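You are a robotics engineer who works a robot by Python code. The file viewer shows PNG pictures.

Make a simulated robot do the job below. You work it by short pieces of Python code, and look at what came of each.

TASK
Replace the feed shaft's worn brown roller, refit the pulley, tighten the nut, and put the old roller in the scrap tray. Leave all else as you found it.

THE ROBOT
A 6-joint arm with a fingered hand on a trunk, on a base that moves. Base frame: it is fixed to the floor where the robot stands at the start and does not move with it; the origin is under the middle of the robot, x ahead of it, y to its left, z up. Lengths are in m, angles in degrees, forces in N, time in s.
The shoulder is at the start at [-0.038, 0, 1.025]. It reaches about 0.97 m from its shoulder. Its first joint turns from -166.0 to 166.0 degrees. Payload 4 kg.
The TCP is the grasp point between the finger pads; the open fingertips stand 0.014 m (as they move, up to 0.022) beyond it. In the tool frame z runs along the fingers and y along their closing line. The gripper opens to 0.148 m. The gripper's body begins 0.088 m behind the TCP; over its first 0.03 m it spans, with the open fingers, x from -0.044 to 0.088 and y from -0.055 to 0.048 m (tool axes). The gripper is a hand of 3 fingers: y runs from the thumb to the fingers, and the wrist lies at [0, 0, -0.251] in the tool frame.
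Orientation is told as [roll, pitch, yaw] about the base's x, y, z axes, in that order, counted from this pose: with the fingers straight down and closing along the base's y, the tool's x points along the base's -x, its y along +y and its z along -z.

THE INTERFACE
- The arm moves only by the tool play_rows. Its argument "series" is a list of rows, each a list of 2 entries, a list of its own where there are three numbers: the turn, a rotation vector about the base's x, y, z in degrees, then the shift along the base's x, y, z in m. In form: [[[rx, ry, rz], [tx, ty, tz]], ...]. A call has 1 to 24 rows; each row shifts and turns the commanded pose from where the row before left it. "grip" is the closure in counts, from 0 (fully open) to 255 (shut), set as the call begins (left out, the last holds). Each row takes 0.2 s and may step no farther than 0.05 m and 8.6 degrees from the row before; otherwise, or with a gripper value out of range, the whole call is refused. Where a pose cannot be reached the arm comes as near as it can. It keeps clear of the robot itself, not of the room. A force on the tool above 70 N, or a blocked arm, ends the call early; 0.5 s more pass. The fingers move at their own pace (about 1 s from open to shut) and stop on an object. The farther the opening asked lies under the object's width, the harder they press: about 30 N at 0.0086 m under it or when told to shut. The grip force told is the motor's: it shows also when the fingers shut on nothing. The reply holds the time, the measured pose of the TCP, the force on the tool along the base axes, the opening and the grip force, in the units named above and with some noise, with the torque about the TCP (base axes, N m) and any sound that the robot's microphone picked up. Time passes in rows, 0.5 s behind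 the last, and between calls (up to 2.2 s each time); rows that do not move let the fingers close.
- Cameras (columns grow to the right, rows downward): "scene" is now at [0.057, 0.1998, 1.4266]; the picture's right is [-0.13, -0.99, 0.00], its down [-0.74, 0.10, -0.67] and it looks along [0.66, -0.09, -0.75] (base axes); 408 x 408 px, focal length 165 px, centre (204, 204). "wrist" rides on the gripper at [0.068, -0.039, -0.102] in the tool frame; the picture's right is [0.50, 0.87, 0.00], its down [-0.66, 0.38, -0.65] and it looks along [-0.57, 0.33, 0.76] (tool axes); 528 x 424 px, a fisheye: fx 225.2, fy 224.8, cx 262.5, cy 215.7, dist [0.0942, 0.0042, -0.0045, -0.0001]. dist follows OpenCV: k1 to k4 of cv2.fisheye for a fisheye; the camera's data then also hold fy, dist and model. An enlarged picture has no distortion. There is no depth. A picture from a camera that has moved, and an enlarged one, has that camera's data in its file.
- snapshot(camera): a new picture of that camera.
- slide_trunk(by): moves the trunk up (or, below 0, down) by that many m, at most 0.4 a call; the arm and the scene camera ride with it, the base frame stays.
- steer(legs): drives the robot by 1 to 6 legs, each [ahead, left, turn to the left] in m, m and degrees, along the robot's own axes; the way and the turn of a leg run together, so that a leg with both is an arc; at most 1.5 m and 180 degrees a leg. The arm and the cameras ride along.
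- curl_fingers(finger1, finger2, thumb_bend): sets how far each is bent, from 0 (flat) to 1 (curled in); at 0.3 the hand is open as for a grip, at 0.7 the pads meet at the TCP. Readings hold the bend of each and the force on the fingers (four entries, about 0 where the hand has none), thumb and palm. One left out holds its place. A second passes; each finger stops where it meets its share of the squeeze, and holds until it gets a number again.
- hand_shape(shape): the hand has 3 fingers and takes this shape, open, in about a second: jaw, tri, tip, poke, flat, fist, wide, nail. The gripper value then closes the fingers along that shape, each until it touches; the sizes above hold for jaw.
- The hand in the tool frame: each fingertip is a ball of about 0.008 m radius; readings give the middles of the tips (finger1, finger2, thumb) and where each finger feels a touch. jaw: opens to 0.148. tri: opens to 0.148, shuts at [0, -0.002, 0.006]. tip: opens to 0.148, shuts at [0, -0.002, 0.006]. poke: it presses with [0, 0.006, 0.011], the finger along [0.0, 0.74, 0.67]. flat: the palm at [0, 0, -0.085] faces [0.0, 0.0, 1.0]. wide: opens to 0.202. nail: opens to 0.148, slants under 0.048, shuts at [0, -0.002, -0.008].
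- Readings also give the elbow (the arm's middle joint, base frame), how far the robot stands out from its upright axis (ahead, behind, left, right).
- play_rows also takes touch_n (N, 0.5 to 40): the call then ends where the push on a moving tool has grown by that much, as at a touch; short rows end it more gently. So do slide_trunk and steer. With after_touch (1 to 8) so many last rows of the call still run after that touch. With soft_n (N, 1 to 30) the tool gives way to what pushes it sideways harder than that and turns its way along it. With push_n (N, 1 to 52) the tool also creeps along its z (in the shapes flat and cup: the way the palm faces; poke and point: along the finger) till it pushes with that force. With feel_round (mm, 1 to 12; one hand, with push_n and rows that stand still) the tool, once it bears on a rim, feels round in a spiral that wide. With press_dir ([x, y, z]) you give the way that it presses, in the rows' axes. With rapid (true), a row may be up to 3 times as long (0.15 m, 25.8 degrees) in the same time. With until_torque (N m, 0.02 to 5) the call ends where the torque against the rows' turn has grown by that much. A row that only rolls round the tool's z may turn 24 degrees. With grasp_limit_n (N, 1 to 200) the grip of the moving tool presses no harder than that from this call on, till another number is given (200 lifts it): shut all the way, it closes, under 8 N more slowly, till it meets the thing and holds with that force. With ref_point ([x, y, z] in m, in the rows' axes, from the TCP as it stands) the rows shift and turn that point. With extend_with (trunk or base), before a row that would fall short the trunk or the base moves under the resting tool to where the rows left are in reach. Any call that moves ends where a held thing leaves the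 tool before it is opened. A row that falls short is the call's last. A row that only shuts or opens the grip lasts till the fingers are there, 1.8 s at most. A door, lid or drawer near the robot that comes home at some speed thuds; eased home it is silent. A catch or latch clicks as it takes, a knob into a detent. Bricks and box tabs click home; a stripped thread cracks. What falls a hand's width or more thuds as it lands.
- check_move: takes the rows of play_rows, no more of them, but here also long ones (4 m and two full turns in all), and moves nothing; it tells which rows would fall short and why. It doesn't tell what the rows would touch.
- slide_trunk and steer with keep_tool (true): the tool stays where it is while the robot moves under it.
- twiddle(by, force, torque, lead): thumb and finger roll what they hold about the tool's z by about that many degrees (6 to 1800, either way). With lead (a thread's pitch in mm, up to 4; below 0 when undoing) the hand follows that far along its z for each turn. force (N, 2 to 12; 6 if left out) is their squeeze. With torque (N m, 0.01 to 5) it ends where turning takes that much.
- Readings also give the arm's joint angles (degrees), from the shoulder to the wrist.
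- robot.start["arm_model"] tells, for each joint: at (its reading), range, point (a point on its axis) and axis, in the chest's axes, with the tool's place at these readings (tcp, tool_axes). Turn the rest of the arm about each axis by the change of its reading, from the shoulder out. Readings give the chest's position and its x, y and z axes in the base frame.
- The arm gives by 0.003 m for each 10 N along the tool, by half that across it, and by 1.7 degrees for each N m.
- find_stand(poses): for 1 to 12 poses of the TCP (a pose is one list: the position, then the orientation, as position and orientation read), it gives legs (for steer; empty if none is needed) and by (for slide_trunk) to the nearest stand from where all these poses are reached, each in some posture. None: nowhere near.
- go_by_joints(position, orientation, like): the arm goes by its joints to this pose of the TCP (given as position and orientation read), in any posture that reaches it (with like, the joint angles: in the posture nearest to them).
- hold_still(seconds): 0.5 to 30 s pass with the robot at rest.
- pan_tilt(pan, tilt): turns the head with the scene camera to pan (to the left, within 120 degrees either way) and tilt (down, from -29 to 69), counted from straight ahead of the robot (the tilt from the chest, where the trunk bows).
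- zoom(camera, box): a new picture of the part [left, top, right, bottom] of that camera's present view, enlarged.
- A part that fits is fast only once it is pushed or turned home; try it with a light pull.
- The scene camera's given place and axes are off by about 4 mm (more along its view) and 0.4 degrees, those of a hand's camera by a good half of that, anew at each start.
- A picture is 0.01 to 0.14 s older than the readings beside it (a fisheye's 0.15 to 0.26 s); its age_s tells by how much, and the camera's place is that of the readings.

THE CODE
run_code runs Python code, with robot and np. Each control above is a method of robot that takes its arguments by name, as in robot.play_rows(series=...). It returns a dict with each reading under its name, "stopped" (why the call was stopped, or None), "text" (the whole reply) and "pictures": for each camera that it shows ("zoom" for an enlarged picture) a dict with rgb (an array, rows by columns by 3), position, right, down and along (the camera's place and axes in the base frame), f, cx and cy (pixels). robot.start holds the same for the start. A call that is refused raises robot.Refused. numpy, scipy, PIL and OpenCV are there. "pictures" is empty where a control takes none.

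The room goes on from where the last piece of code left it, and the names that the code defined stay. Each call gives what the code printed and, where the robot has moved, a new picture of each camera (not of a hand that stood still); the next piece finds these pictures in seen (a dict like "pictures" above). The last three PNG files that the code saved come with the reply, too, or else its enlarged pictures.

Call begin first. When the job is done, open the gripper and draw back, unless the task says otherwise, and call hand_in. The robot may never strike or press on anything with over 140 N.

Request:
begin()

```text
The code runs in /workdir/runs/start0.
clock: 0.0
position: [0.304, 0.2995, 1.1909]
orientation: [-0.1, 0.1, 0.1]
wrist_force: [0.6, -0.4, 0.8]
torque: [-0.01, -0.02, 0.0]
opening: 0.1481
grip_force: 0.1
shape: jaw
bend: [0.3, 0.3, 0.3]
finger forces: [0.0, 0.0, 0.0, 0.1, 0.0, 0.0]
fingertips: [[0.0714, 0.0416, 0.0065], [-0.071, 0.0406, 0.0062], [0.0, -0.0828, 0.0061]]
joint angles: [-49.4, 3.8, 0.0, 75.4, -8.2, 93.7, -41.7]
elbow: [0.0753, 0.0513, 1.3827]
trunk travel left (down, up): [-0.175, 0.142]
robot x, y, heading: [0.0022, 0.0028, 0.0]
stands out: [0.386, 0.313, 0.355, 0.26]
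chest position: [-0.0685, 0.0004, 1.031]
chest axes: [[0.9823, 0.0, -0.1875], [0.0, 1.0, 0.0], [0.1875, 0.0, 0.9823]]
head pan, tilt: [-7.4, 48.3]
at 0 s; pictures: scene, wrist
```

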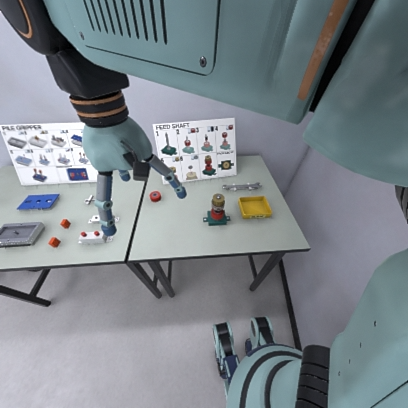

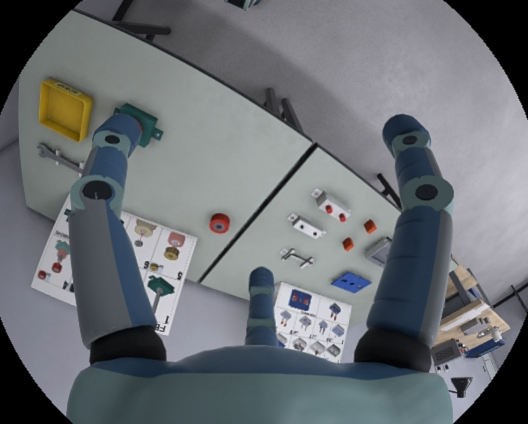

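```python
import numpy as np, cv2
from PIL import Image
print({k:v for k,v in robot.start.items() if k not in ('pictures','text')})
r=robot.zoom(camera='scene',box=[145,110,245,190])
Image.fromarray(r['pictures']['zoom']['rgb']).save('a.png')
r=robot.zoom(camera='scene',box=[195,170,280,240])
Image.fromarray(r['pictures']['zoom']['rgb']).save('b.png')
print({k:(v.shape if k=='rgb' else v) for k,v in r['pictures']['zoom'].items()})
```

```text
{'stopped': None, 'clock': 0.0, 'position': [0.304, 0.2995, 1.1909], 'orientation': [-0.1, 0.1, 0.1], 'wrist_force': [0.6, -0.4, 0.8], 'torque': [-0.01, -0.02, 0.0], 'opening': 0.1481, 'grip_force': 0.1, 'shape': 'jaw', 'bend': [0.3, 0.3, 0.3], 'finger forces': [0.0, 0.0, 0.0, 0.1, 0.0, 0.0], 'fingertips': [[0.0714, 0.0416, 0.0065], [-0.071, 0.0406, 0.0062], [0.0, -0.0828, 0.0061]], 'joint angles': [-49.4, 3.8, 0.0, 75.4, -8.2, 93.7, -41.7], 'elbow': [0.0753, 0.0513, 1.3827], 'trunk travel left (down, up)': [-0.175, 0.142], 'robot x, y, heading': [0.0022, 0.0028, 0.0], 'stands out': [0.386, 0.313, 0.355, 0.26], 'chest position': [-0.0685, 0.0004, 1.031], 'chest axes': [[0.9823, 0.0, -0.1875], [0.0, 1.0, 0.0], [0.1875, 0.0, 0.9823]], 'head pan, tilt': [-7.4, 48.3], 'arm_model': {'at': [-49.36, 3.83, 0.0, 75.36, -8.2, 93.68, -41.68], 'range': [[-164.0, 164.0], [-84.0, 118.0], [0.0, 0.0], [2.0, 147.0], [-164.0, 164.0], [-115.0, 115.0], [-172.0, 172.0]], 'point': [[0.03, 0.0, -0.1675], [0.03, 0.0, 0.0], [0.0349, 0.0057, 0.1121], [0.071, 0.0478, 0.371], [0.1371, 0.1248, 0.4291], [0.2875, 0.2999, 0.4732], [0.3006, 0.2999, 0.4044]], 'axis': [[0.0, 0.0, -1.0], [-0.7588, 0.6514, 0.0], [0.0, 0.0, 0.0], [-0.7588, 0.6514, 0.0], [0.6398, 0.7453, 0.1876], [-0.7336, 0.665, -0.14], [0.1875, 0.0, -0.9823]], 'slides': [False, False, False, False, False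, False, False], 'tcp': [0.3345, 0.2999, 0.227], 'tool_axes': [[-0.9823, 0.0, -0.1875], [0.0, 1.0, 0.0], [0.1875, 0.0, -0.9823]]}}
{'position': array([0.057 , 0.1998, 1.4266]), 'right': array([-0.1291, -0.9916,  0.    ]), 'down': array([-0.7405,  0.0964, -0.6651]), 'along': array([ 0.6596, -0.0858, -0.7467]), 'f': 790.0, 'cx': 43.2, 'cy': 199.2, 'age_s': 0.033, 'rgb': (408, 408, 3)}
at 0 s; pictures: a.png, b.png
```

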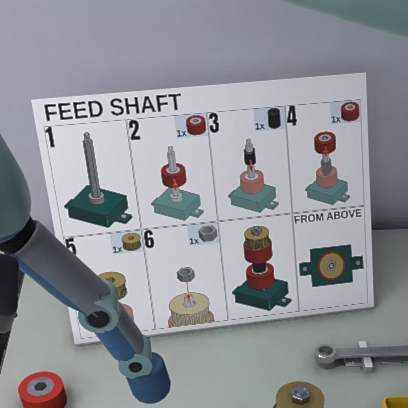

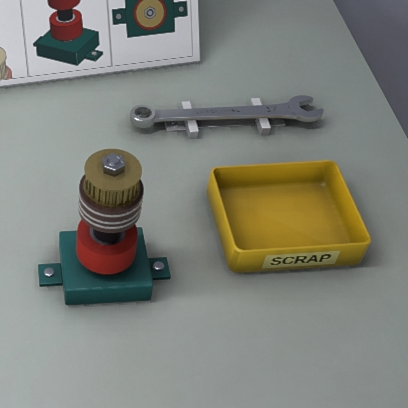

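```python
def Z(cam,box,name):
    r=robot.zoom(camera=cam,box=box)
    p=r['pictures']['zoom']
    Image.fromarray(p['rgb']).save(name)
    return p
za=Z('scene',[198,188,238,228],'a.png')
zb=Z('scene',[180,120,240,180],'b.png')
zc=Z('scene',[218,165,268,215],'c.png')
for k,v in robot.start['pictures'].items(): print(k,{a:(b.shape if a=='rgb' else b) for a,b in v.items()})
```

```text
scene {'position': array([0.057 , 0.1998, 1.4266]), 'right': array([-0.1291, -0.9916,  0.    ]), 'down': array([-0.7405,  0.0964, -0.6651]), 'along': array([ 0.6596, -0.0858, -0.7467]), 'f': 164.6, 'cx': 204.0, 'cy': 204.0, 'age_s': 0.033, 'rgb': (408, 408, 3)}
wrist {'position': array([0.2346, 0.2617, 1.2947]), 'right': array([-5.014e-01,  8.652e-01,  6.000e-04]), 'down': array([0.6553, 0.3793, 0.6532]), 'along': array([ 0.5649,  0.3279, -0.7572]), 'f': 225.2, 'cx': 262.5, 'cy': 215.7, 'fy': 224.8, 'dist': array([ 0.0942,  0.0042, -0.0045, -0.0001]), 'model': 'fisheye', 'age_s': 0.2, 'rgb': (424, 528, 3)}
at 0 s; pictures: a.png, b.png, c.png
```

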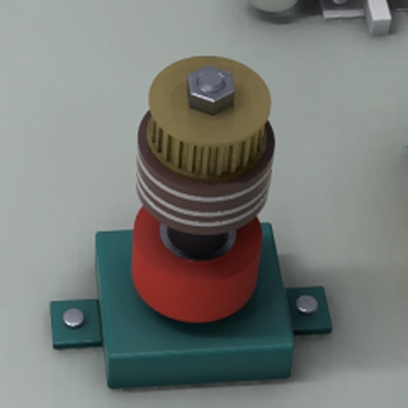

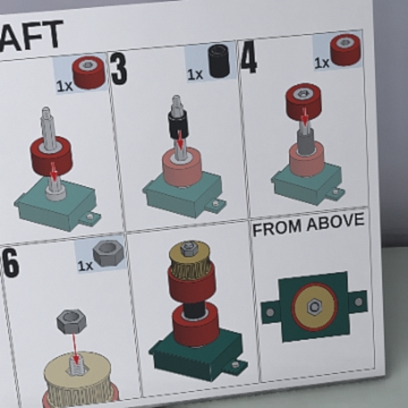

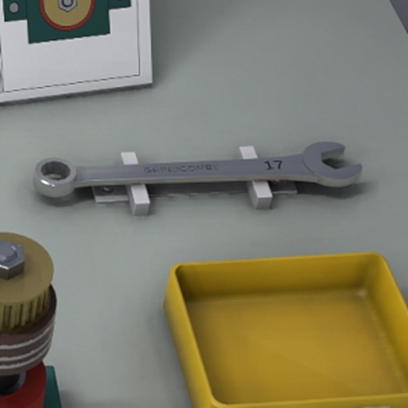

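```python
from scipy.spatial.transform import Rotation as Rot
def ray(p,u,v):
    if p.get('model')=='fisheye':
        K=np.array([[p['f'],0,p['cx']],[0,p['fy'],p['cy']],[0,0,1.]])
        xd=(u-p['cx'])/p['f']; yd=(v-p['cy'])/p['fy']
        td=np.hypot(xd,yd); th=td; k=p['dist']
        for i in range(30):
            f=th*(1+k[0]*th**2+k[1]*th**4+k[2]*th**6+k[3]*th**8)-td
            df=1+3*k[0]*th**2+5*k[1]*th**4+7*k[2]*th**6+9*k[3]*th**8
            th-=f/df
        s=np.sin(th)/max(td,1e-9)
        d=xd*s*p['right']+yd*s*p['down']+np.cos(th)*p['along']
    else:
        d=(u-p['cx'])/p['f']*p['right']+(v-p['cy'])/p['f']*p['down']+p['along']
    return np.array(p['position']),d/np.linalg.norm(d)
def proj(p,P):
    q=np.asarray(P,float)-p['position']
    x,y,z=q@p['right'],q@p['down'],q@p['along']
    if p.get('model')=='fisheye':
        r=np.hypot(x,y); th=np.arctan2(r,z); k=p['dist']
        td=th*(1+k[0]*th**2+k[1]*th**4+k[2]*th**6+k[3]*th**8)
        return np.array([p['cx']+p['f']*td*x/r,p['cy']+p['fy']*td*y/r])
    return np.array([p['cx']+p['f']*x/z,p['cy']+p['f']*y/z])
def onz(p,u,v,z):
    o,d=ray(p,u,v); return o+d*(z-o[2])/d[2]
def tri(obs):
    A=np.zeros((3,3));b=np.zeros(3);rs=[]
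    for p,u,v in obs:
        o,d=ray(p,u,v);M=np.eye(3)-np.outer(d,d);A+=M;b+=M@o;rs.append((o,M))
    X=np.linalg.solve(A,b)
    return X,[round(float(np.linalg.norm(M@(X-o))),4) for o,M in rs]
np.set_printoptions(precision=4,suppress=True)
S0=robot.start['pictures']['scene'];W0=robot.start['pictures']['wrist']
print('roller',tri([(S0,155.5,195),(W0,220,224)]))
print('table corner',tri([(S0,126,262),(W0,314,143)]))
zr=Z('scene',[143,184,168,209],'a.png')
zw=Z('wrist',[190,193,250,253],'b.png')
zw2=Z('wrist',[20,60,180,220],'c.png')
```

```text
roller (array([0.6315, 0.3604, 0.8719]), [0.004, 0.004])
table corner (array([0.347 , 0.4637, 0.808 ]), [0.0003, 0.0003])
at 0 s; pictures: a.png, b.png, c.png
```

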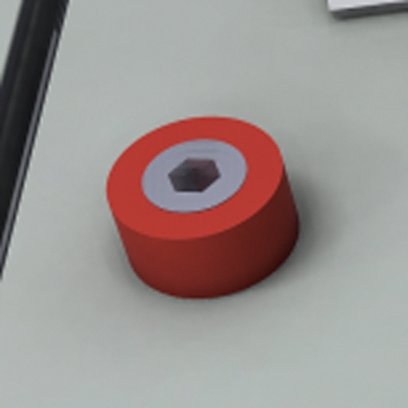

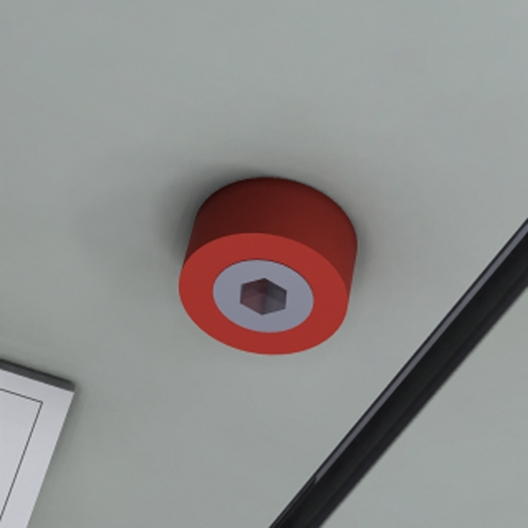

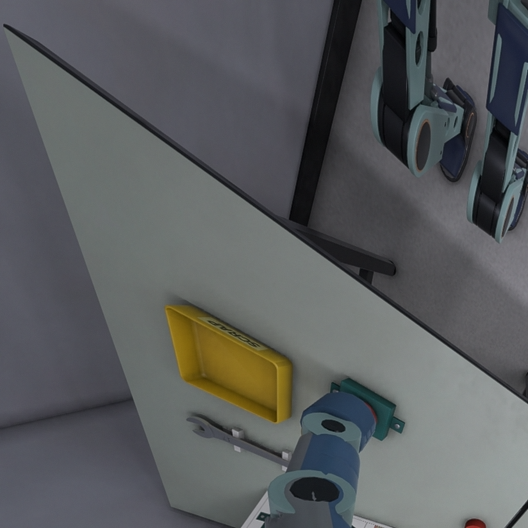

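```python
print('roller top',tri([(zr,194,175),(zw,263,296)]))
zbb=Z('scene',[195,170,280,240],'b.png')
print('tray near-right top corner',tri([(zbb,368,241),(zw2,166,306)]))
print('tray near-left top corner',tri([(zbb,233,251),(zw2,291,362)]))
print('tray far-left top corner',tri([(zbb,210,169),(zw2,279,421)]))
print('bolt',tri([(za,73,317),(zw2,399,425)]))
for z in (0.80,0.82,0.84):
    print(z,onz(za,73,317,z),onz(za,307,303,z),onz(S0,126,262,z),onz(S0,310,249,z),onz(S0,260,155,z))
```

```text
roller top (array([0.722 , 0.3854, 0.7884]), [0.0016, 0.0016])
tray near-right top corner (array([ 0.4705, -0.1562,  0.8561]), [0.0004, 0.0004])
tray near-left top corner (array([ 0.4728, -0.0257,  0.8476]), [0.009, 0.009])
tray far-left top corner (array([ 0.5766, -0.0351,  0.8561]), [0.0024, 0.0024])
bolt (array([0.4974, 0.1392, 0.8207]), [0.0032, 0.0032])
0.8 [0.5154 0.1347 0.8   ] [0.5093 0.0256 0.8   ] [0.3507 0.4668 0.8   ] [ 0.3094 -0.2712  0.8   ] [ 1.0118 -0.3162  0.8   ]
0.82 [0.5008 0.1368 0.82  ] [0.4949 0.0312 0.82  ] [0.3413 0.4583 0.82  ] [ 0.3013 -0.2562  0.82  ] [ 0.9813 -0.2997  0.82  ]
0.84 [0.4861 0.1388 0.84  ] [0.4805 0.0367 0.84  ] [0.332  0.4498 0.84  ] [ 0.2933 -0.2412  0.84  ] [ 0.9509 -0.2833  0.84  ]
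at 0 s; pictures: b.png
```

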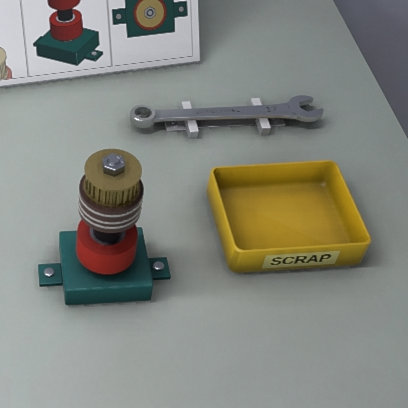

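```python
R0=np.diag([-1.,1,-1])
last=dict(robot.start)
def Rof(o): return Rot.from_euler('xyz',o,degrees=True).as_matrix()@R0
def oof(R): return Rot.from_matrix(R@R0.T).as_euler('xyz',degrees=True)
def show(r,extra=()):
    ks=['clock','position','orientation','wrist_force','torque','opening','grip_force','stopped']+list(extra)
    print({k:r.get(k) for k in ks})
def upd(r):
    global last
    if 'position' in r: last=r
    return r
def play(series,**kw):
    series=[[[float(x) for x in a],[float(x) for x in b]] for a,b in series]
    return upd(robot.play_rows(series=series,**kw))
def rows_to(pos=None,ori=None,step=0.03,rstep=6,nmin=1):
    p=np.array(last['position']);R=Rof(last['orientation'])
    dp=np.zeros(3) if pos is None else np.array(pos,float)-p
    rv=np.zeros(3) if ori is None else np.degrees(Rot.from_matrix(Rof(ori)@R.T).as_rotvec())
    n=int(max(nmin,np.ceil(np.linalg.norm(dp)/step),np.ceil(np.linalg.norm(rv)/rstep)))
    return [[list(rv/n),list(dp/n)] for i in range(n)]
def go(pos=None,ori=None,step=0.03,rstep=6,quiet=False,**kw):
    rows=rows_to(pos,ori,step,rstep)
    for i in range(0,len(rows),24):
        r=play(rows[i:i+24],**kw)
        if r['stopped']: print('STOP',r['stopped']);break
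    if not quiet: show(r)
    return r
def snap(cam):
    return robot.snapshot(camera=cam)['pictures'][cam]
r=go([0.42,0.14,1.12],[0,0,0])
print(r['text'])
W1=snap('wrist')
```

```text
{'clock': 1.9, 'position': [0.4202, 0.1392, 1.1209], 'orientation': [0.0, 0.2, 0.1], 'wrist_force': [-0.4, 0.4, 0.5], 'torque': [0.0, 0.03, -0.04], 'opening': 0.1481, 'grip_force': 0.1, 'stopped': None}
clock: 1.9
position: [0.4202, 0.1392, 1.1209]
orientation: [0.0, 0.2, 0.1]
wrist_force: [-0.4, 0.4, 0.5]
torque: [0.0, 0.03, -0.04]
opening: 0.1481
grip_force: 0.1
shape: jaw
bend: [0.3, 0.3, 0.3]
finger forces: [0.0, 0.1, 0.0, 0.1, 0.0, 0.0]
fingertips: [[0.0714, 0.0416, 0.0065], [-0.071, 0.0406, 0.0062], [0.0, -0.0828, 0.0061]]
joint angles: [-19.9, 4.2, 0.0, 82.7, -3.5, 82.9, -70.0]
elbow: [0.0938, 0.0214, 1.3773]
joints allow a turn about the tool's z of: [240.0, -100.0]
trunk travel left (down, up): [-0.175, 0.142]
robot x, y, heading: [0.0022, 0.0028, 0.0]
stands out: [0.501, 0.313, 0.344, 0.26]
chest position: [-0.0685, 0.0004, 1.031]
chest axes: [[0.9823, 0.0, -0.1874], [0.0, 1.0, 0.0], [0.1874, 0.0, 0.9823]]
head pan, tilt: [-7.4, 48.3]
at 2 s; pictures: scene, wrist
```

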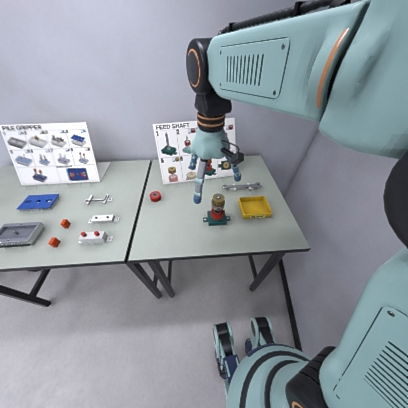

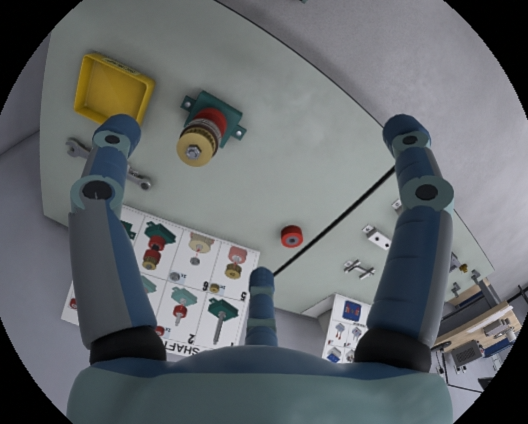

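```python
w1a=Z('wrist',[160,80,260,180],'a.png')
w1b=Z('wrist',[120,205,270,355],'b.png')
Image.fromarray(w1b['rgb'][::-1,::-1]).resize((1056,1056),Image.LANCZOS).save('b.png')
w1c=Z('wrist',[272,216,312,256],'c.png')
```

```text
at 2 s; pictures: a.png, b.png, c.png
```

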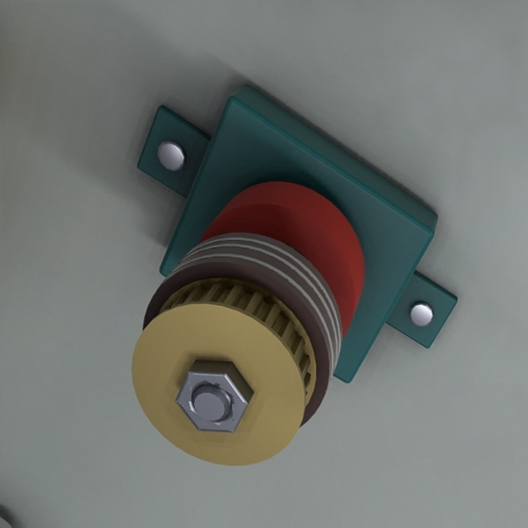

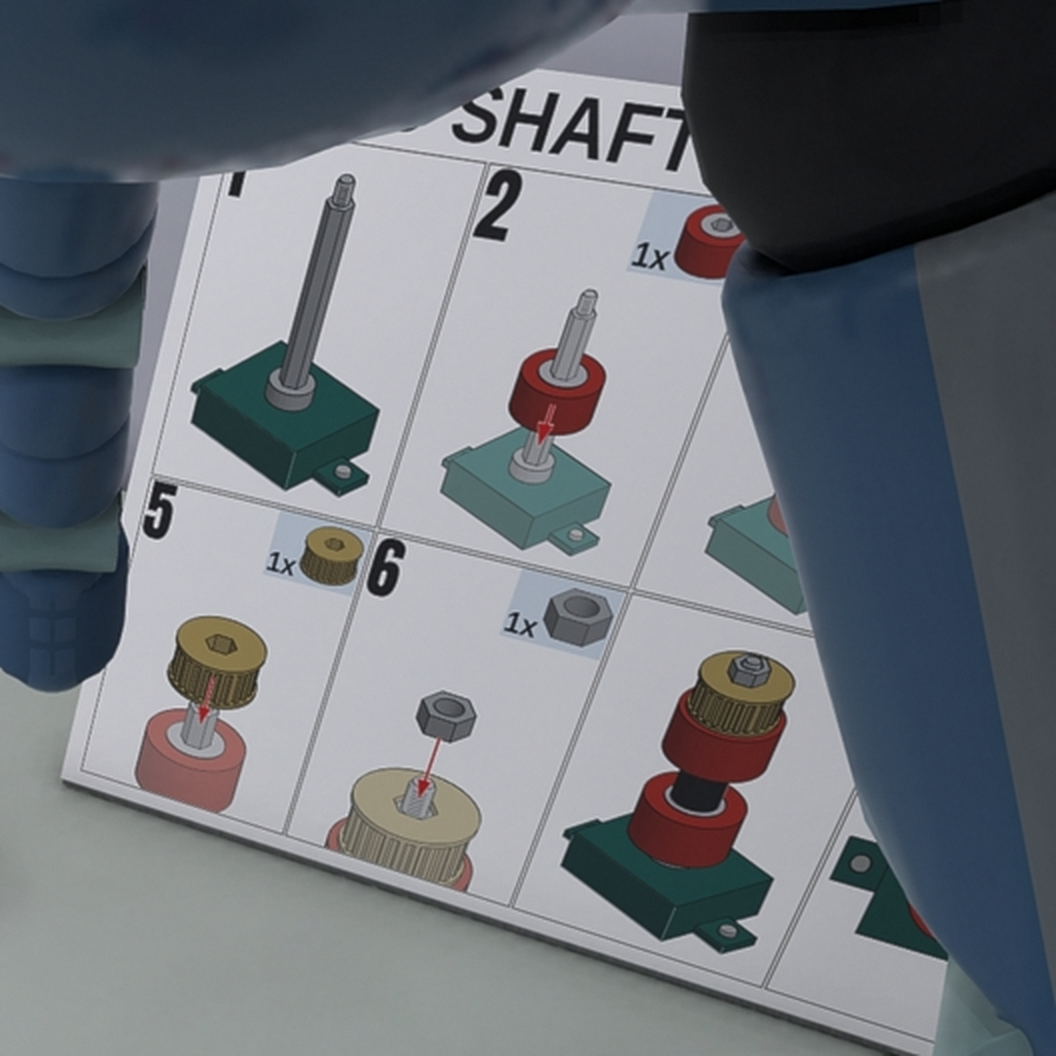

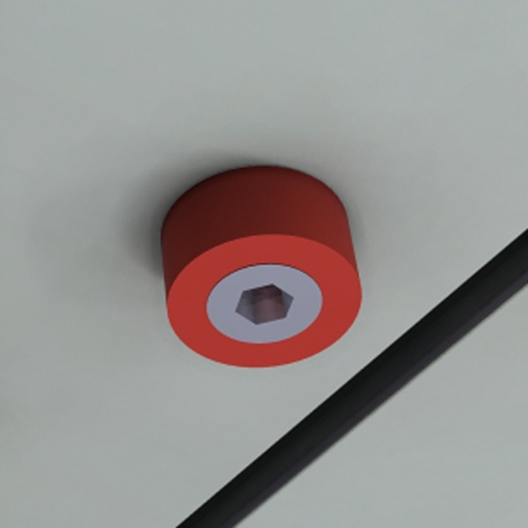

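```python
print('roller top',tri([(zr,194,175),(zw,263,296),(w1c,265,303)]), tri([(zw,263,296),(w1c,265,303)]))
print('bolt L',tri([(za,73,317),(w1a,422,314),(zw2,399,425)]))
print('bolt R',tri([(za,307,303),(w1a,171,156)]))
print('stud top',tri([(za,210,79),(w1a,209,405)]))
r=go([0.52,0.02,1.10],[0,0,0])
W2=snap('wrist')
print(proj(W2,[0.5,0.085,0.96]))
```

```text
roller top (array([0.6714, 0.372 , 0.8394]), [0.0026, 0.002, 0.0008]) (array([0.6746, 0.3748, 0.8366]), [0.0, 0.0])
bolt L (array([0.5011, 0.1377, 0.8145]), [0.0032, 0.0009, 0.0034])
bolt R (array([0.4908, 0.0316, 0.8253]), [0.0011, 0.0011])
stud top (array([0.4978, 0.0836, 0.9669]), [0.0014, 0.0014])
{'clock': 3.6, 'position': [0.5203, 0.0221, 1.0984], 'orientation': [0.0, 0.2, 0.1], 'wrist_force': [0.3, -0.1, -0.8], 'torque': [-0.04, 0.01, 0.01], 'opening': 0.1481, 'grip_force': 0.0, 'stopped': None}
[319.4251 139.4884]
at 4 s; pictures: scene, wrist
```

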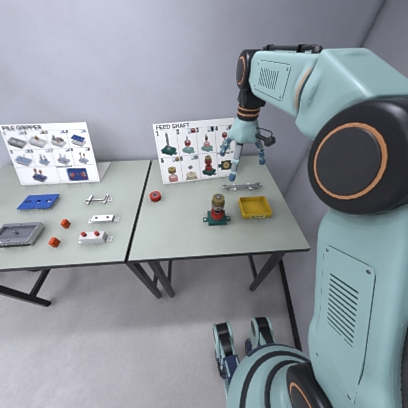

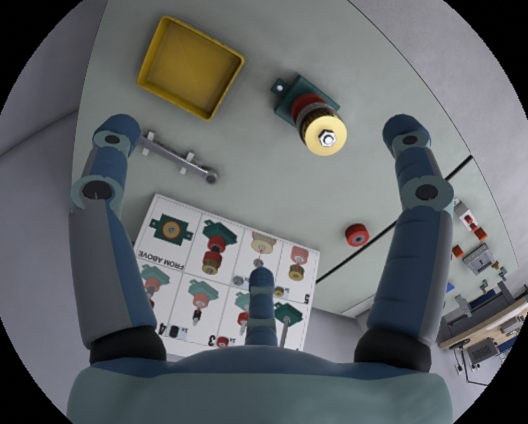

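```python
w2a=Z('wrist',[265,68,365,168],'a.png')
w2b=Z('wrist',[130,110,230,210],'b.png')
w2c=Z('wrist',[337,215,377,255],'c.png')
```

```text
at 4 s; pictures: a.png, b.png, c.png
```

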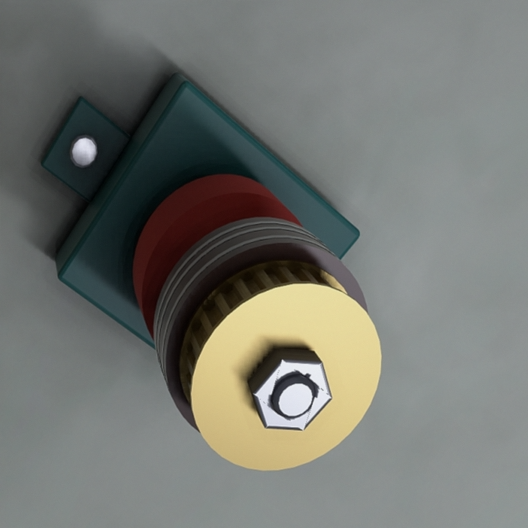

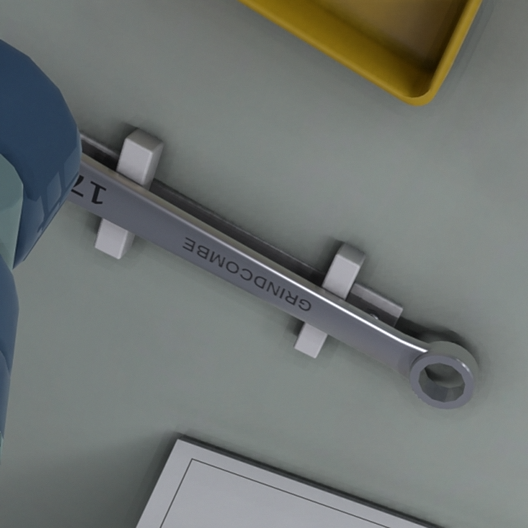

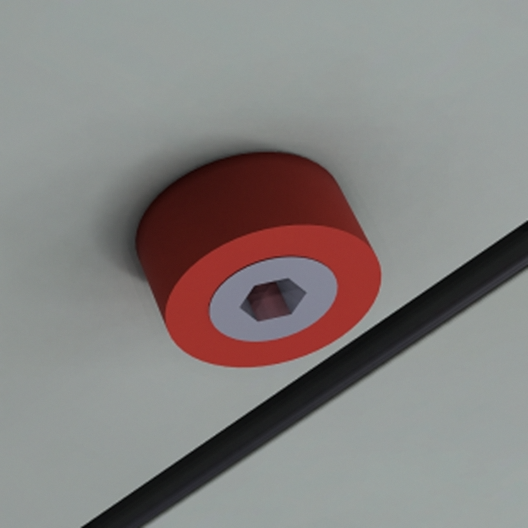

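```python
print('roller top',tri([(zw,263,296),(w1c,265,303),(w2c,273,299)]))
print('bolt R',tri([(w2a,84,151),(w1a,171,156)]))
print('stud top',tri([(w2a,295,401),(w1a,209,405)]))
print('base corner',tri([(w2a,187,82),(w1a,233,97)]))
print('base corner',tri([(w2a,358,234),(w1a,434,231)]))
print('base corner',tri([(w2a,59,277),(w1a,161,273)]))
print('ring',tri([(w2b,442,380),(W1,145.5,184)]),tri([(w2b,442,380),(zc,55,171)]))
print('pulley top',tri([(w2a,286,377),(w1a,218,384)]))
```

```text
roller top (array([0.6641, 0.3703, 0.8484]), [0.0017, 0.0037, 0.0022])
bolt R (array([0.4874, 0.0332, 0.837 ]), [0.0012, 0.0012])
stud top (array([0.4903, 0.0841, 0.9812]), [0.0014, 0.0014])
base corner (array([0.4545, 0.0485, 0.8521]), [0.0012, 0.0012])
base corner (array([0.4595, 0.125 , 0.851 ]), [0.0013, 0.0013])
base corner (array([0.5217, 0.0441, 0.8534]), [0.0011, 0.0011])
ring (array([0.6824, 0.0062, 0.8456]), [0.0035, 0.0035]) (array([0.6888, 0.0077, 0.8401]), [0.001, 0.001])
pulley top (array([0.4891, 0.0834, 0.9704]), [0.0011, 0.0011])
at 4 s; pictures: none, as the robot has not moved
```

```python
import pickle
def zoomP(P,half_m,cam='wrist',base=None,name=None):
    b=base if base is not None else snap(cam)
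    c=proj(b,P); d=np.linalg.norm(np.array(P)-b['position'])
    h=max(half_m/d*b['f']*1.05, 12)
    H,W=b['rgb'].shape[:2]
    box=[c[0]-h,c[1]-h,c[0]+h,c[1]+h]
    if box[0]<0 or box[1]<0 or box[2]>W or box[3]>H: return None
    p=robot.zoom(camera=cam,box=[int(round(x)) for x in box])['pictures']['zoom']
    if name: Image.fromarray(p['rgb']).save(name)
    return p
def mont(ims,name,cols=3,size=None):
    ims=[(i['rgb'] if isinstance(i,dict) else i) for i in ims if i is not None]
    s=size or max(max(i.shape[:2]) for i in ims)
    rows=(len(ims)+cols-1)//cols
    M=np.zeros((rows*s,min(cols,len(ims))*s,3),np.uint8)
    for k,i in enumerate(ims):
        f=s/max(i.shape[:2]); j=cv2.resize(i,None,fx=f,fy=f,interpolation=cv2.INTER_AREA if f<1 else cv2.INTER_CUBIC) if f!=1 else i
        M[(k//cols)*s:(k//cols)*s+j.shape[0],(k%cols)*s:(k%cols)*s+j.shape[1]]=j[:s,:s]
    Image.fromarray(M).save(name)
def still(t=0.5):
    return upd(robot.hold_still(seconds=t))
views=[]
PT=np.array([0.489,0.0835,0.970]); NR=np.array([0.665,0.371,0.85])
def takeview():
    r=still(0.6); b=snap('wrist')
    v=dict(pos=np.array(r['position']),ori=np.array(r['orientation']),full=b,pul=zoomP(PT,0.035,base=b),rol=zoomP(NR,0.04,base=b))
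    views.append(v);return v
for pos,ori in [([0.49,0.085,1.05],[0,0,0]),([0.49,0.085,1.05],[0,0,60]),([0.49,0.085,1.05],[0,0,-60]),([0.49,0.085,1.05],[0,0,-120]),([0.49,0.085,1.05],[0,0,-179]),([0.49,0.085,1.13],[0,0,-90])]:
    r=go(pos,ori,rstep=8); takeview()
mont([v['pul'] for v in views],'a.png')
mont([v['rol'] for v in views],'b.png')
mont([v['full'] for v in views],'c.png')
```

```text
{'clock': 4.6, 'position': [0.4903, 0.0844, 1.0523], 'orientation': [-0.1, -0.5, 0.0], 'wrist_force': [0.0, 0.3, -0.1], 'torque': [0.01, 0.01, 0.02], 'opening': 0.1481, 'grip_force': 0.0, 'stopped': None}
{'clock': 7.1, 'position': [0.4877, 0.0846, 1.0484], 'orientation': [-0.1, 0.0, 59.7], 'wrist_force': [-0.5, -1.1, -0.4], 'torque': [-0.01, 0.03, 0.01], 'opening': 0.1481, 'grip_force': 0.1, 'stopped': None}
{'clock': 11.1, 'position': [0.4912, 0.0844, 1.0519], 'orientation': [0.3, -0.2, -60.2], 'wrist_force': [-0.4, -0.4, -0.2], 'torque': [0.02, 0.04, -0.02], 'opening': 0.1481, 'grip_force': 0.2, 'stopped': None}
{'clock': 13.6, 'position': [0.489, 0.086, 1.0492], 'orientation': [-0.2, 0.1, -120.2], 'wrist_force': [-0.4, -0.4, 0.7], 'torque': [0.0, 0.03, 0.03], 'opening': 0.1481, 'grip_force': 0.0, 'stopped': None}
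{'clock': 16.1, 'position': [0.4909, 0.0835, 1.049], 'orientation': [0.2, 0.3, -179.1], 'wrist_force': [0.8, -0.5, -0.2], 'torque': [0.04, -0.01, 0.02], 'opening': 0.1481, 'grip_force': 0.1, 'stopped': None}
{'clock': 19.6, 'position': [0.4901, 0.0857, 1.1298], 'orientation': [-0.4, 0.0, -89.7], 'wrist_force': [0.1, -0.6, -0.3], 'torque': [-0.01, 0.03, 0.03], 'opening': 0.1481, 'grip_force': 0.0, 'stopped': None}
at 20 s; pictures: scene, wrist, a.png, b.png, c.png
```

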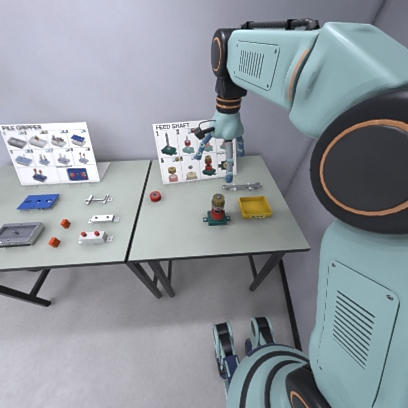

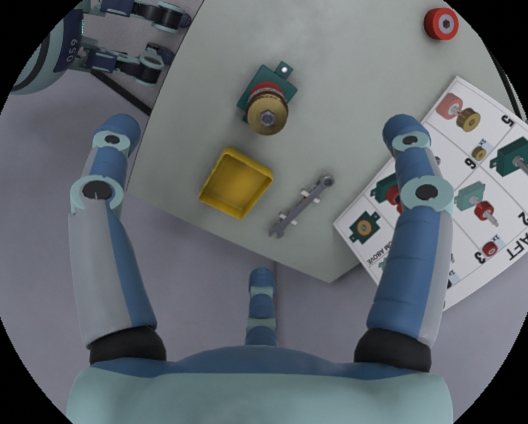

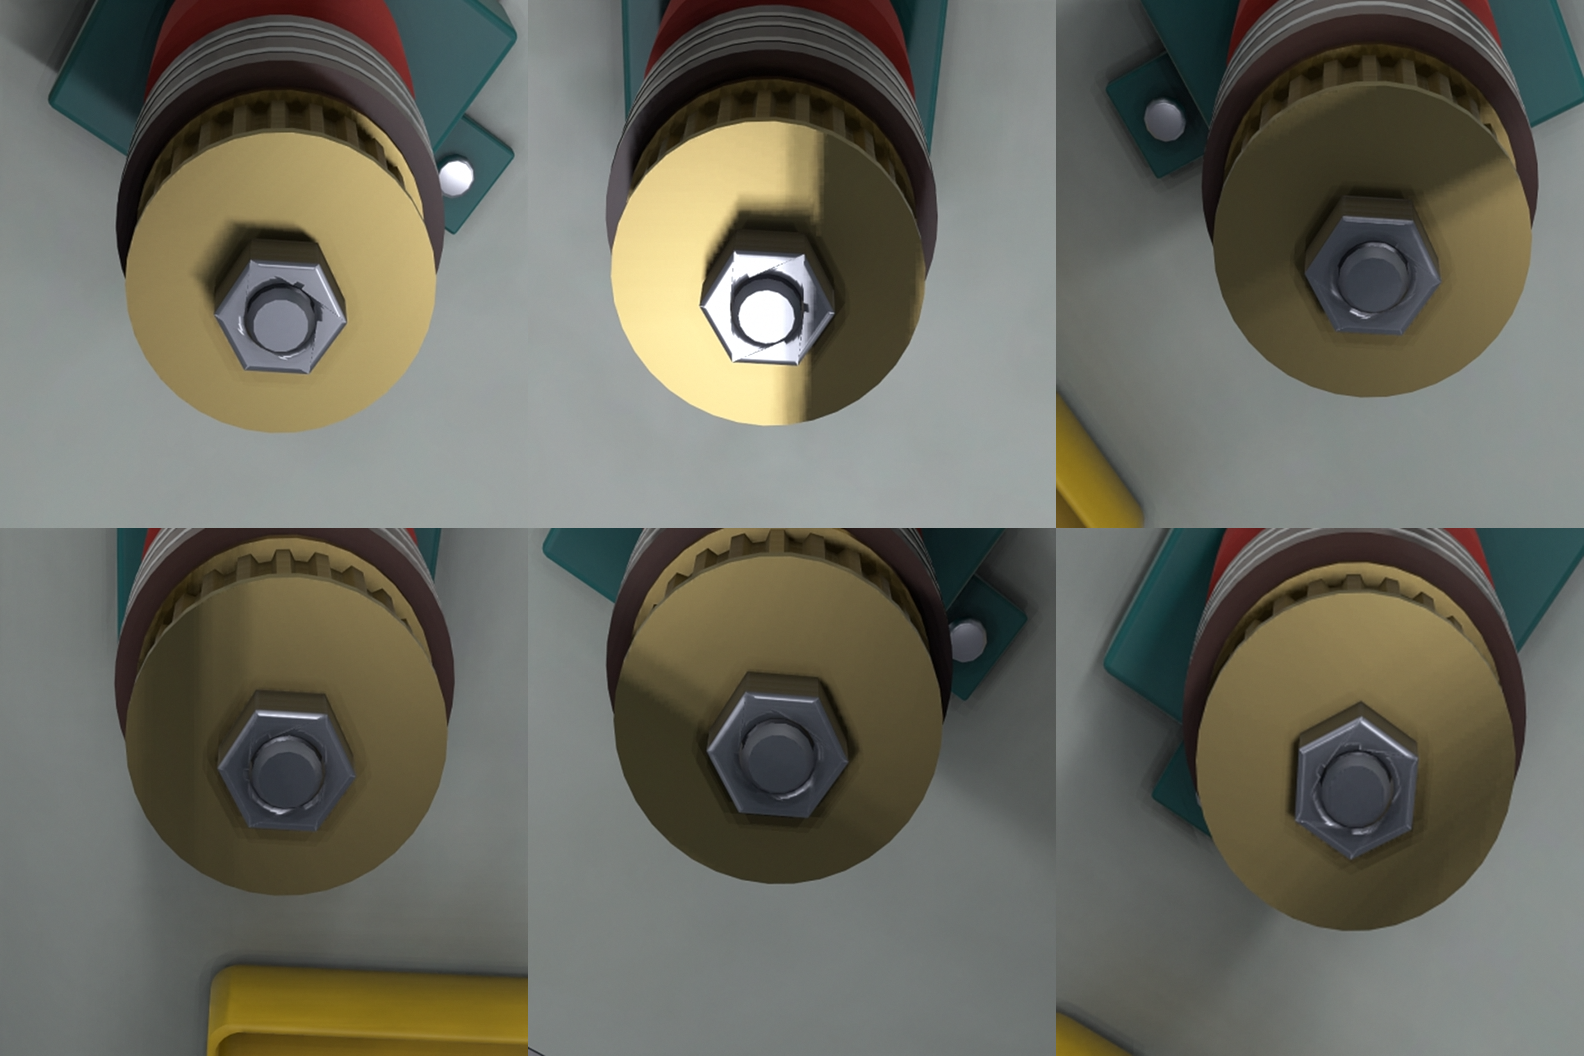

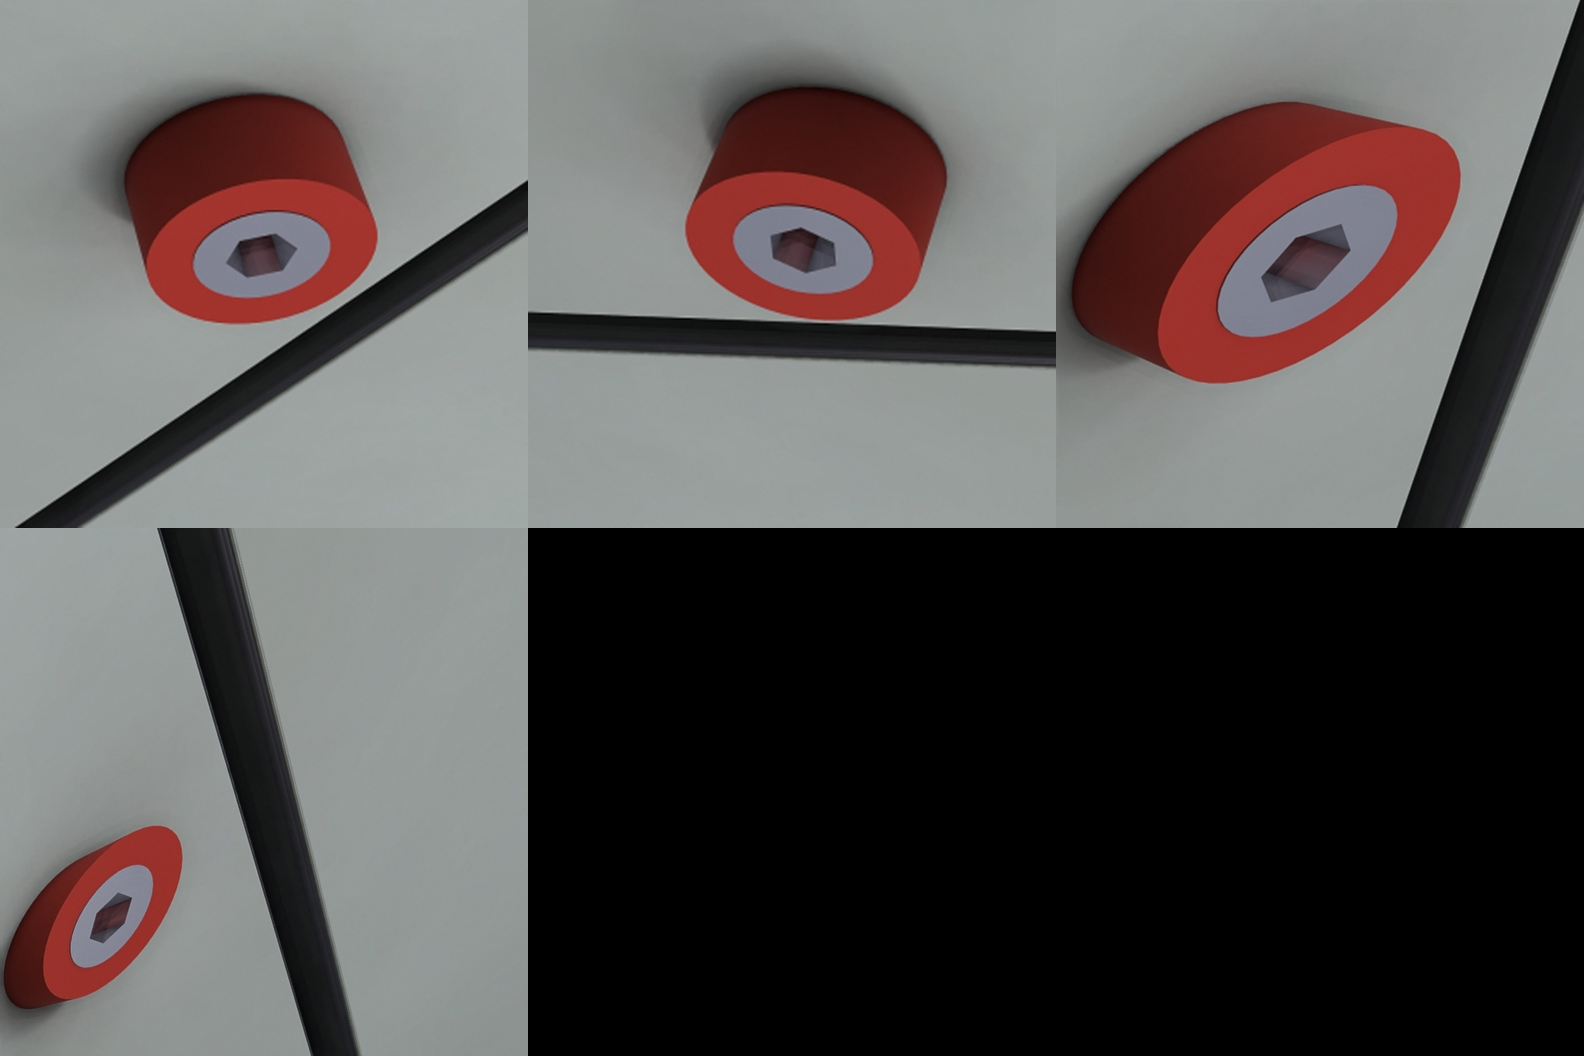

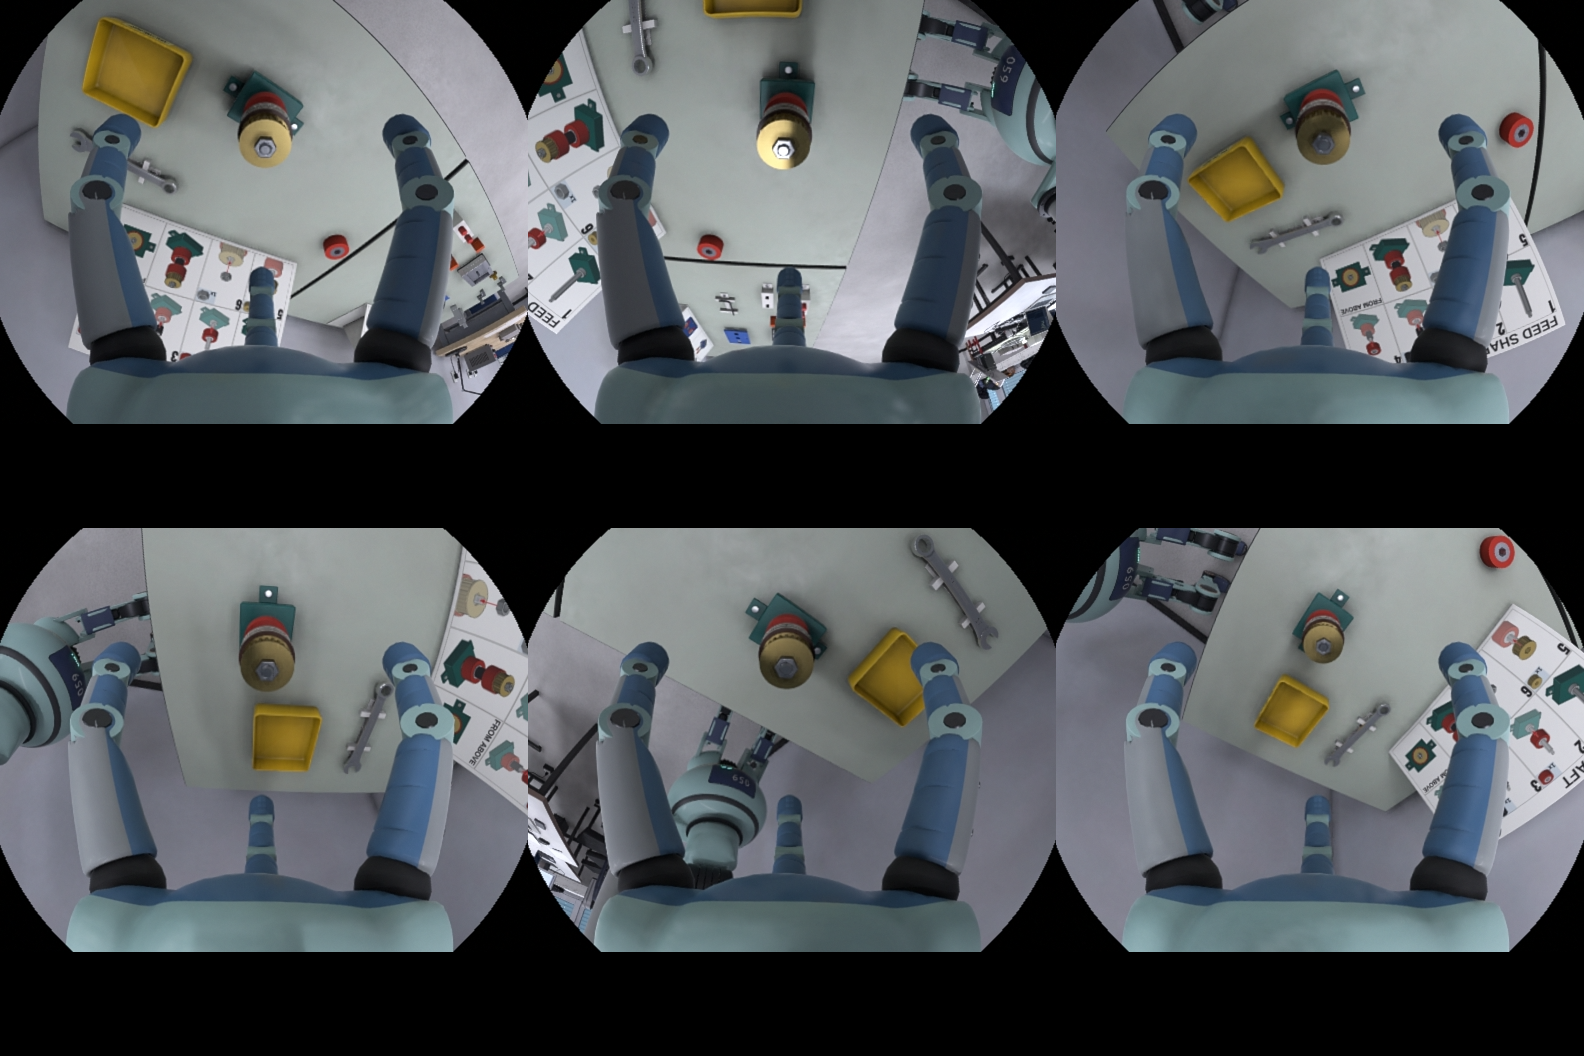

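```python
from scipy.optimize import least_squares
from scipy.ndimage import map_coordinates, gaussian_filter
CAL=np.zeros(6)
def corr(p,Rt,c=None):
    c=CAL if c is None else c
    Rw=Rot.from_rotvec(Rt@c[3:]).as_matrix()
    q=dict(p); q['position']=p['position']+Rt@c[:3]
    for k in('right','down','along'): q[k]=Rw@p[k]
    return q
obs=[]
for i,uv in enumerate([(280,323),(238,317),(316,278),(286,251),(250,232),(301,263)]): obs.append((0,views[i]['pul'],Rof(views[i]['ori']),uv))
vi=[i for i,v in enumerate(views) if v['rol'] is not None];print(vi)
for i,uv in zip(vi,[(262,255),(275,250),(250,263),(111,389)]): obs.append((1,views[i]['rol'],Rof(views[i]['ori']),uv))
I=Rof([0,0.1,0.1])
obs+= [(1,zw,I,(263,296)),(1,w1c,I,(265,303)),(1,w2c,I,(273,299)),(0,w2a,I,(295,401)),(0,w1a,I,(209,405))]
obs+= [(2,w2a,I,(84,151)),(2,w1a,I,(171,156)),(2,views[4]['pul'],Rof(views[4]['ori']),(440,111))]
obs+= [(3,w1a,I,(422,314)),(3,zw2,I,(399,425)),(3,views[0]['pul'],Rof(views[0]['ori']),(456,177))]
obs+= [(2,views[2]['pul'],Rof(views[2]['ori']),(108,120))]
def res(x):
    out=[]
    for j,p,Rt,uv in obs:
        o,d=ray(corr(p,Rt,x[:6]),*uv); X=x[6+3*j:9+3*j]; e=(X-o)-d*((X-o)@d)
        out+=list(e/(0.0002+0.0012*np.linalg.norm(X-o)))
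    out+=list(x[:3]/0.003)+list(x[3:6]/0.005)
    return np.array(out)
x0=np.r_[np.zeros(6),0.49,0.084,0.98,0.665,0.371,0.85,0.487,0.033,0.837,0.495,0.137,0.837]
s=least_squares(res,x0)
print(s.x[:3],np.degrees(s.x[3:6]),s.x[6:].reshape(-1,3))
print(np.linalg.norm(s.fun[:-6].reshape(-1,3),axis=1))
print(np.sqrt(np.diag(np.linalg.inv(s.jac.T@s.jac))))
for v in views:
    Rt=Rof(v['ori']);print(v['pos'],v['ori'],Rt.T@(v['full']['position']-v['pos']),Rt.T@v['full']['along'],Rt.T@v['full']['right'],v['pul']['position']-v['full']['position'])
```

```text
[0, 1, 2, 5]
[-0.0043  0.0019  0.0001] [ 0.1284  0.1947 -0.6294] [[0.4931 0.0883 0.9792]
 [0.6619 0.3734 0.8489]
 [0.4915 0.0362 0.8314]
 [0.4999 0.1429 0.8195]]
[0.9632 1.5543 3.8792 2.461  1.7507 1.0553 0.1995 2.3945 1.838  1.7047
 3.6007 4.5754 0.9999 2.335  3.9944 0.4368 2.8085 0.6329 5.7907 2.7718
 3.2298 2.9301]
[0.0006 0.0005 0.003  0.0017 0.0015 0.0023 0.0002 0.0002 0.0031 0.001
 0.0012 0.0033 0.0004 0.0004 0.0034 0.0008 0.0006 0.0036]
[0.491  0.084  1.0515] [ 0.  -0.5  0. ] [ 0.0682 -0.0386 -0.1021] [-0.5668  0.3267  0.7563] [ 0.4987  0.8668 -0.0006] [0. 0. 0.]
[0.4876 0.0846 1.0485] [-0.1  0.  59.7] [ 0.0677 -0.0389 -0.1027] [-0.5651  0.3285  0.7568] [ 0.4998  0.8662 -0.0029] [0. 0. 0.]
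[0.4912 0.0844 1.0517] [  0.2  -0.1 -60. ] [ 0.0697 -0.0395 -0.1018] [-0.5666  0.3296  0.7551] [ 0.5019  0.8649 -0.001 ] [0. 0. 0.]
[0.489  0.0861 1.0491] [  -0.2    0.  -120. ] [ 0.0668 -0.0399 -0.1025] [-0.5642  0.3284  0.7575] [ 0.501   0.8654 -0.002 ] [0. 0. 0.]
[0.4908 0.0835 1.0491] [   0.3    0.3 -179. ] [ 0.0678 -0.04   -0.1026] [-0.5645  0.3295  0.7569] [ 0.5036  0.864  -0.0006] [0. 0. 0.]
[0.4899 0.0857 1.1297] [ -0.4   0.  -89.9] [ 0.068  -0.0412 -0.1027] [-0.5664  0.3292  0.7556] [ 0.5024  0.8647 -0.0002] [0. 0. 0.]
at 20 s; pictures: none, as the robot has not moved
```

```python
ims=[]
for i in range(6):
    r=still(0.5); q=robot.snapshot(camera='wrist'); b=q['pictures']['wrist']
    print(r['position'],r['orientation'],r['robot x, y, heading'],r['chest position'],b['position'],b['along'],q.get('position'))
    p=robot.zoom(camera='wrist',box=[243,92,293,142])['pictures']['zoom'];ims.append(p);print('    ',p['position'],p['along'],p['f'],p['cx'],p['cy'])
print(q['text'])
mont(ims,'a.png')
```

```text
[0.4899, 0.0857, 1.1297] [-0.4, 0.0, -89.9] [0.0022, 0.0028, 0.0] [-0.0685, 0.0004, 1.031] [0.4493 0.1536 1.2327] [ 0.3248 -0.5659 -0.7579] None
     [0.4493 0.1536 1.2327] [ 0.3248 -0.5659 -0.7579] 1969.7 211.5 1183.0
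[0.4899, 0.0857, 1.1297] [-0.4, 0.0, -89.9] [0.0022, 0.0028, 0.0] [-0.0685, 0.0004, 1.031] [0.4493 0.1536 1.2327] [ 0.3247 -0.5659 -0.7579] None
     [0.4493 0.1536 1.2327] [ 0.3247 -0.5659 -0.7579] 1969.7 211.5 1183.0
[0.4899, 0.0857, 1.1297] [-0.4, 0.0, -89.9] [0.0022, 0.0028, 0.0] [-0.0685, 0.0004, 1.031] [0.4493 0.1536 1.2327] [ 0.3248 -0.5659 -0.7579] None
     [0.4493 0.1536 1.2327] [ 0.3248 -0.5659 -0.7579] 1969.7 211.5 1183.0
[0.4899, 0.0857, 1.1297] [-0.4, 0.0, -89.9] [0.0022, 0.0028, 0.0] [-0.0685, 0.0004, 1.031] [0.4493 0.1536 1.2327] [ 0.3247 -0.5659 -0.7579] None
     [0.4493 0.1536 1.2327] [ 0.3247 -0.5659 -0.7579] 1969.7 211.5 1183.0
[0.4899, 0.0857, 1.1297] [-0.4, 0.0, -89.9] [0.0022, 0.0028, 0.0] [-0.0685, 0.0004, 1.031] [0.4493 0.1536 1.2327] [ 0.3248 -0.5659 -0.7579] None
     [0.4493 0.1536 1.2327] [ 0.3248 -0.5659 -0.7579] 1969.7 211.5 1183.0
[0.4899, 0.0857, 1.1297] [-0.4, 0.0, -89.9] [0.0022, 0.0028, 0.0] [-0.0685, 0.0004, 1.031] [0.4493 0.1536 1.2327] [ 0.3247 -0.5659 -0.7579] None
     [0.4493 0.1536 1.2327] [ 0.3247 -0.5659 -0.7579] 1969.7 211.5 1183.0
taken
at 23 s; pictures: scene, wrist, a.png
```

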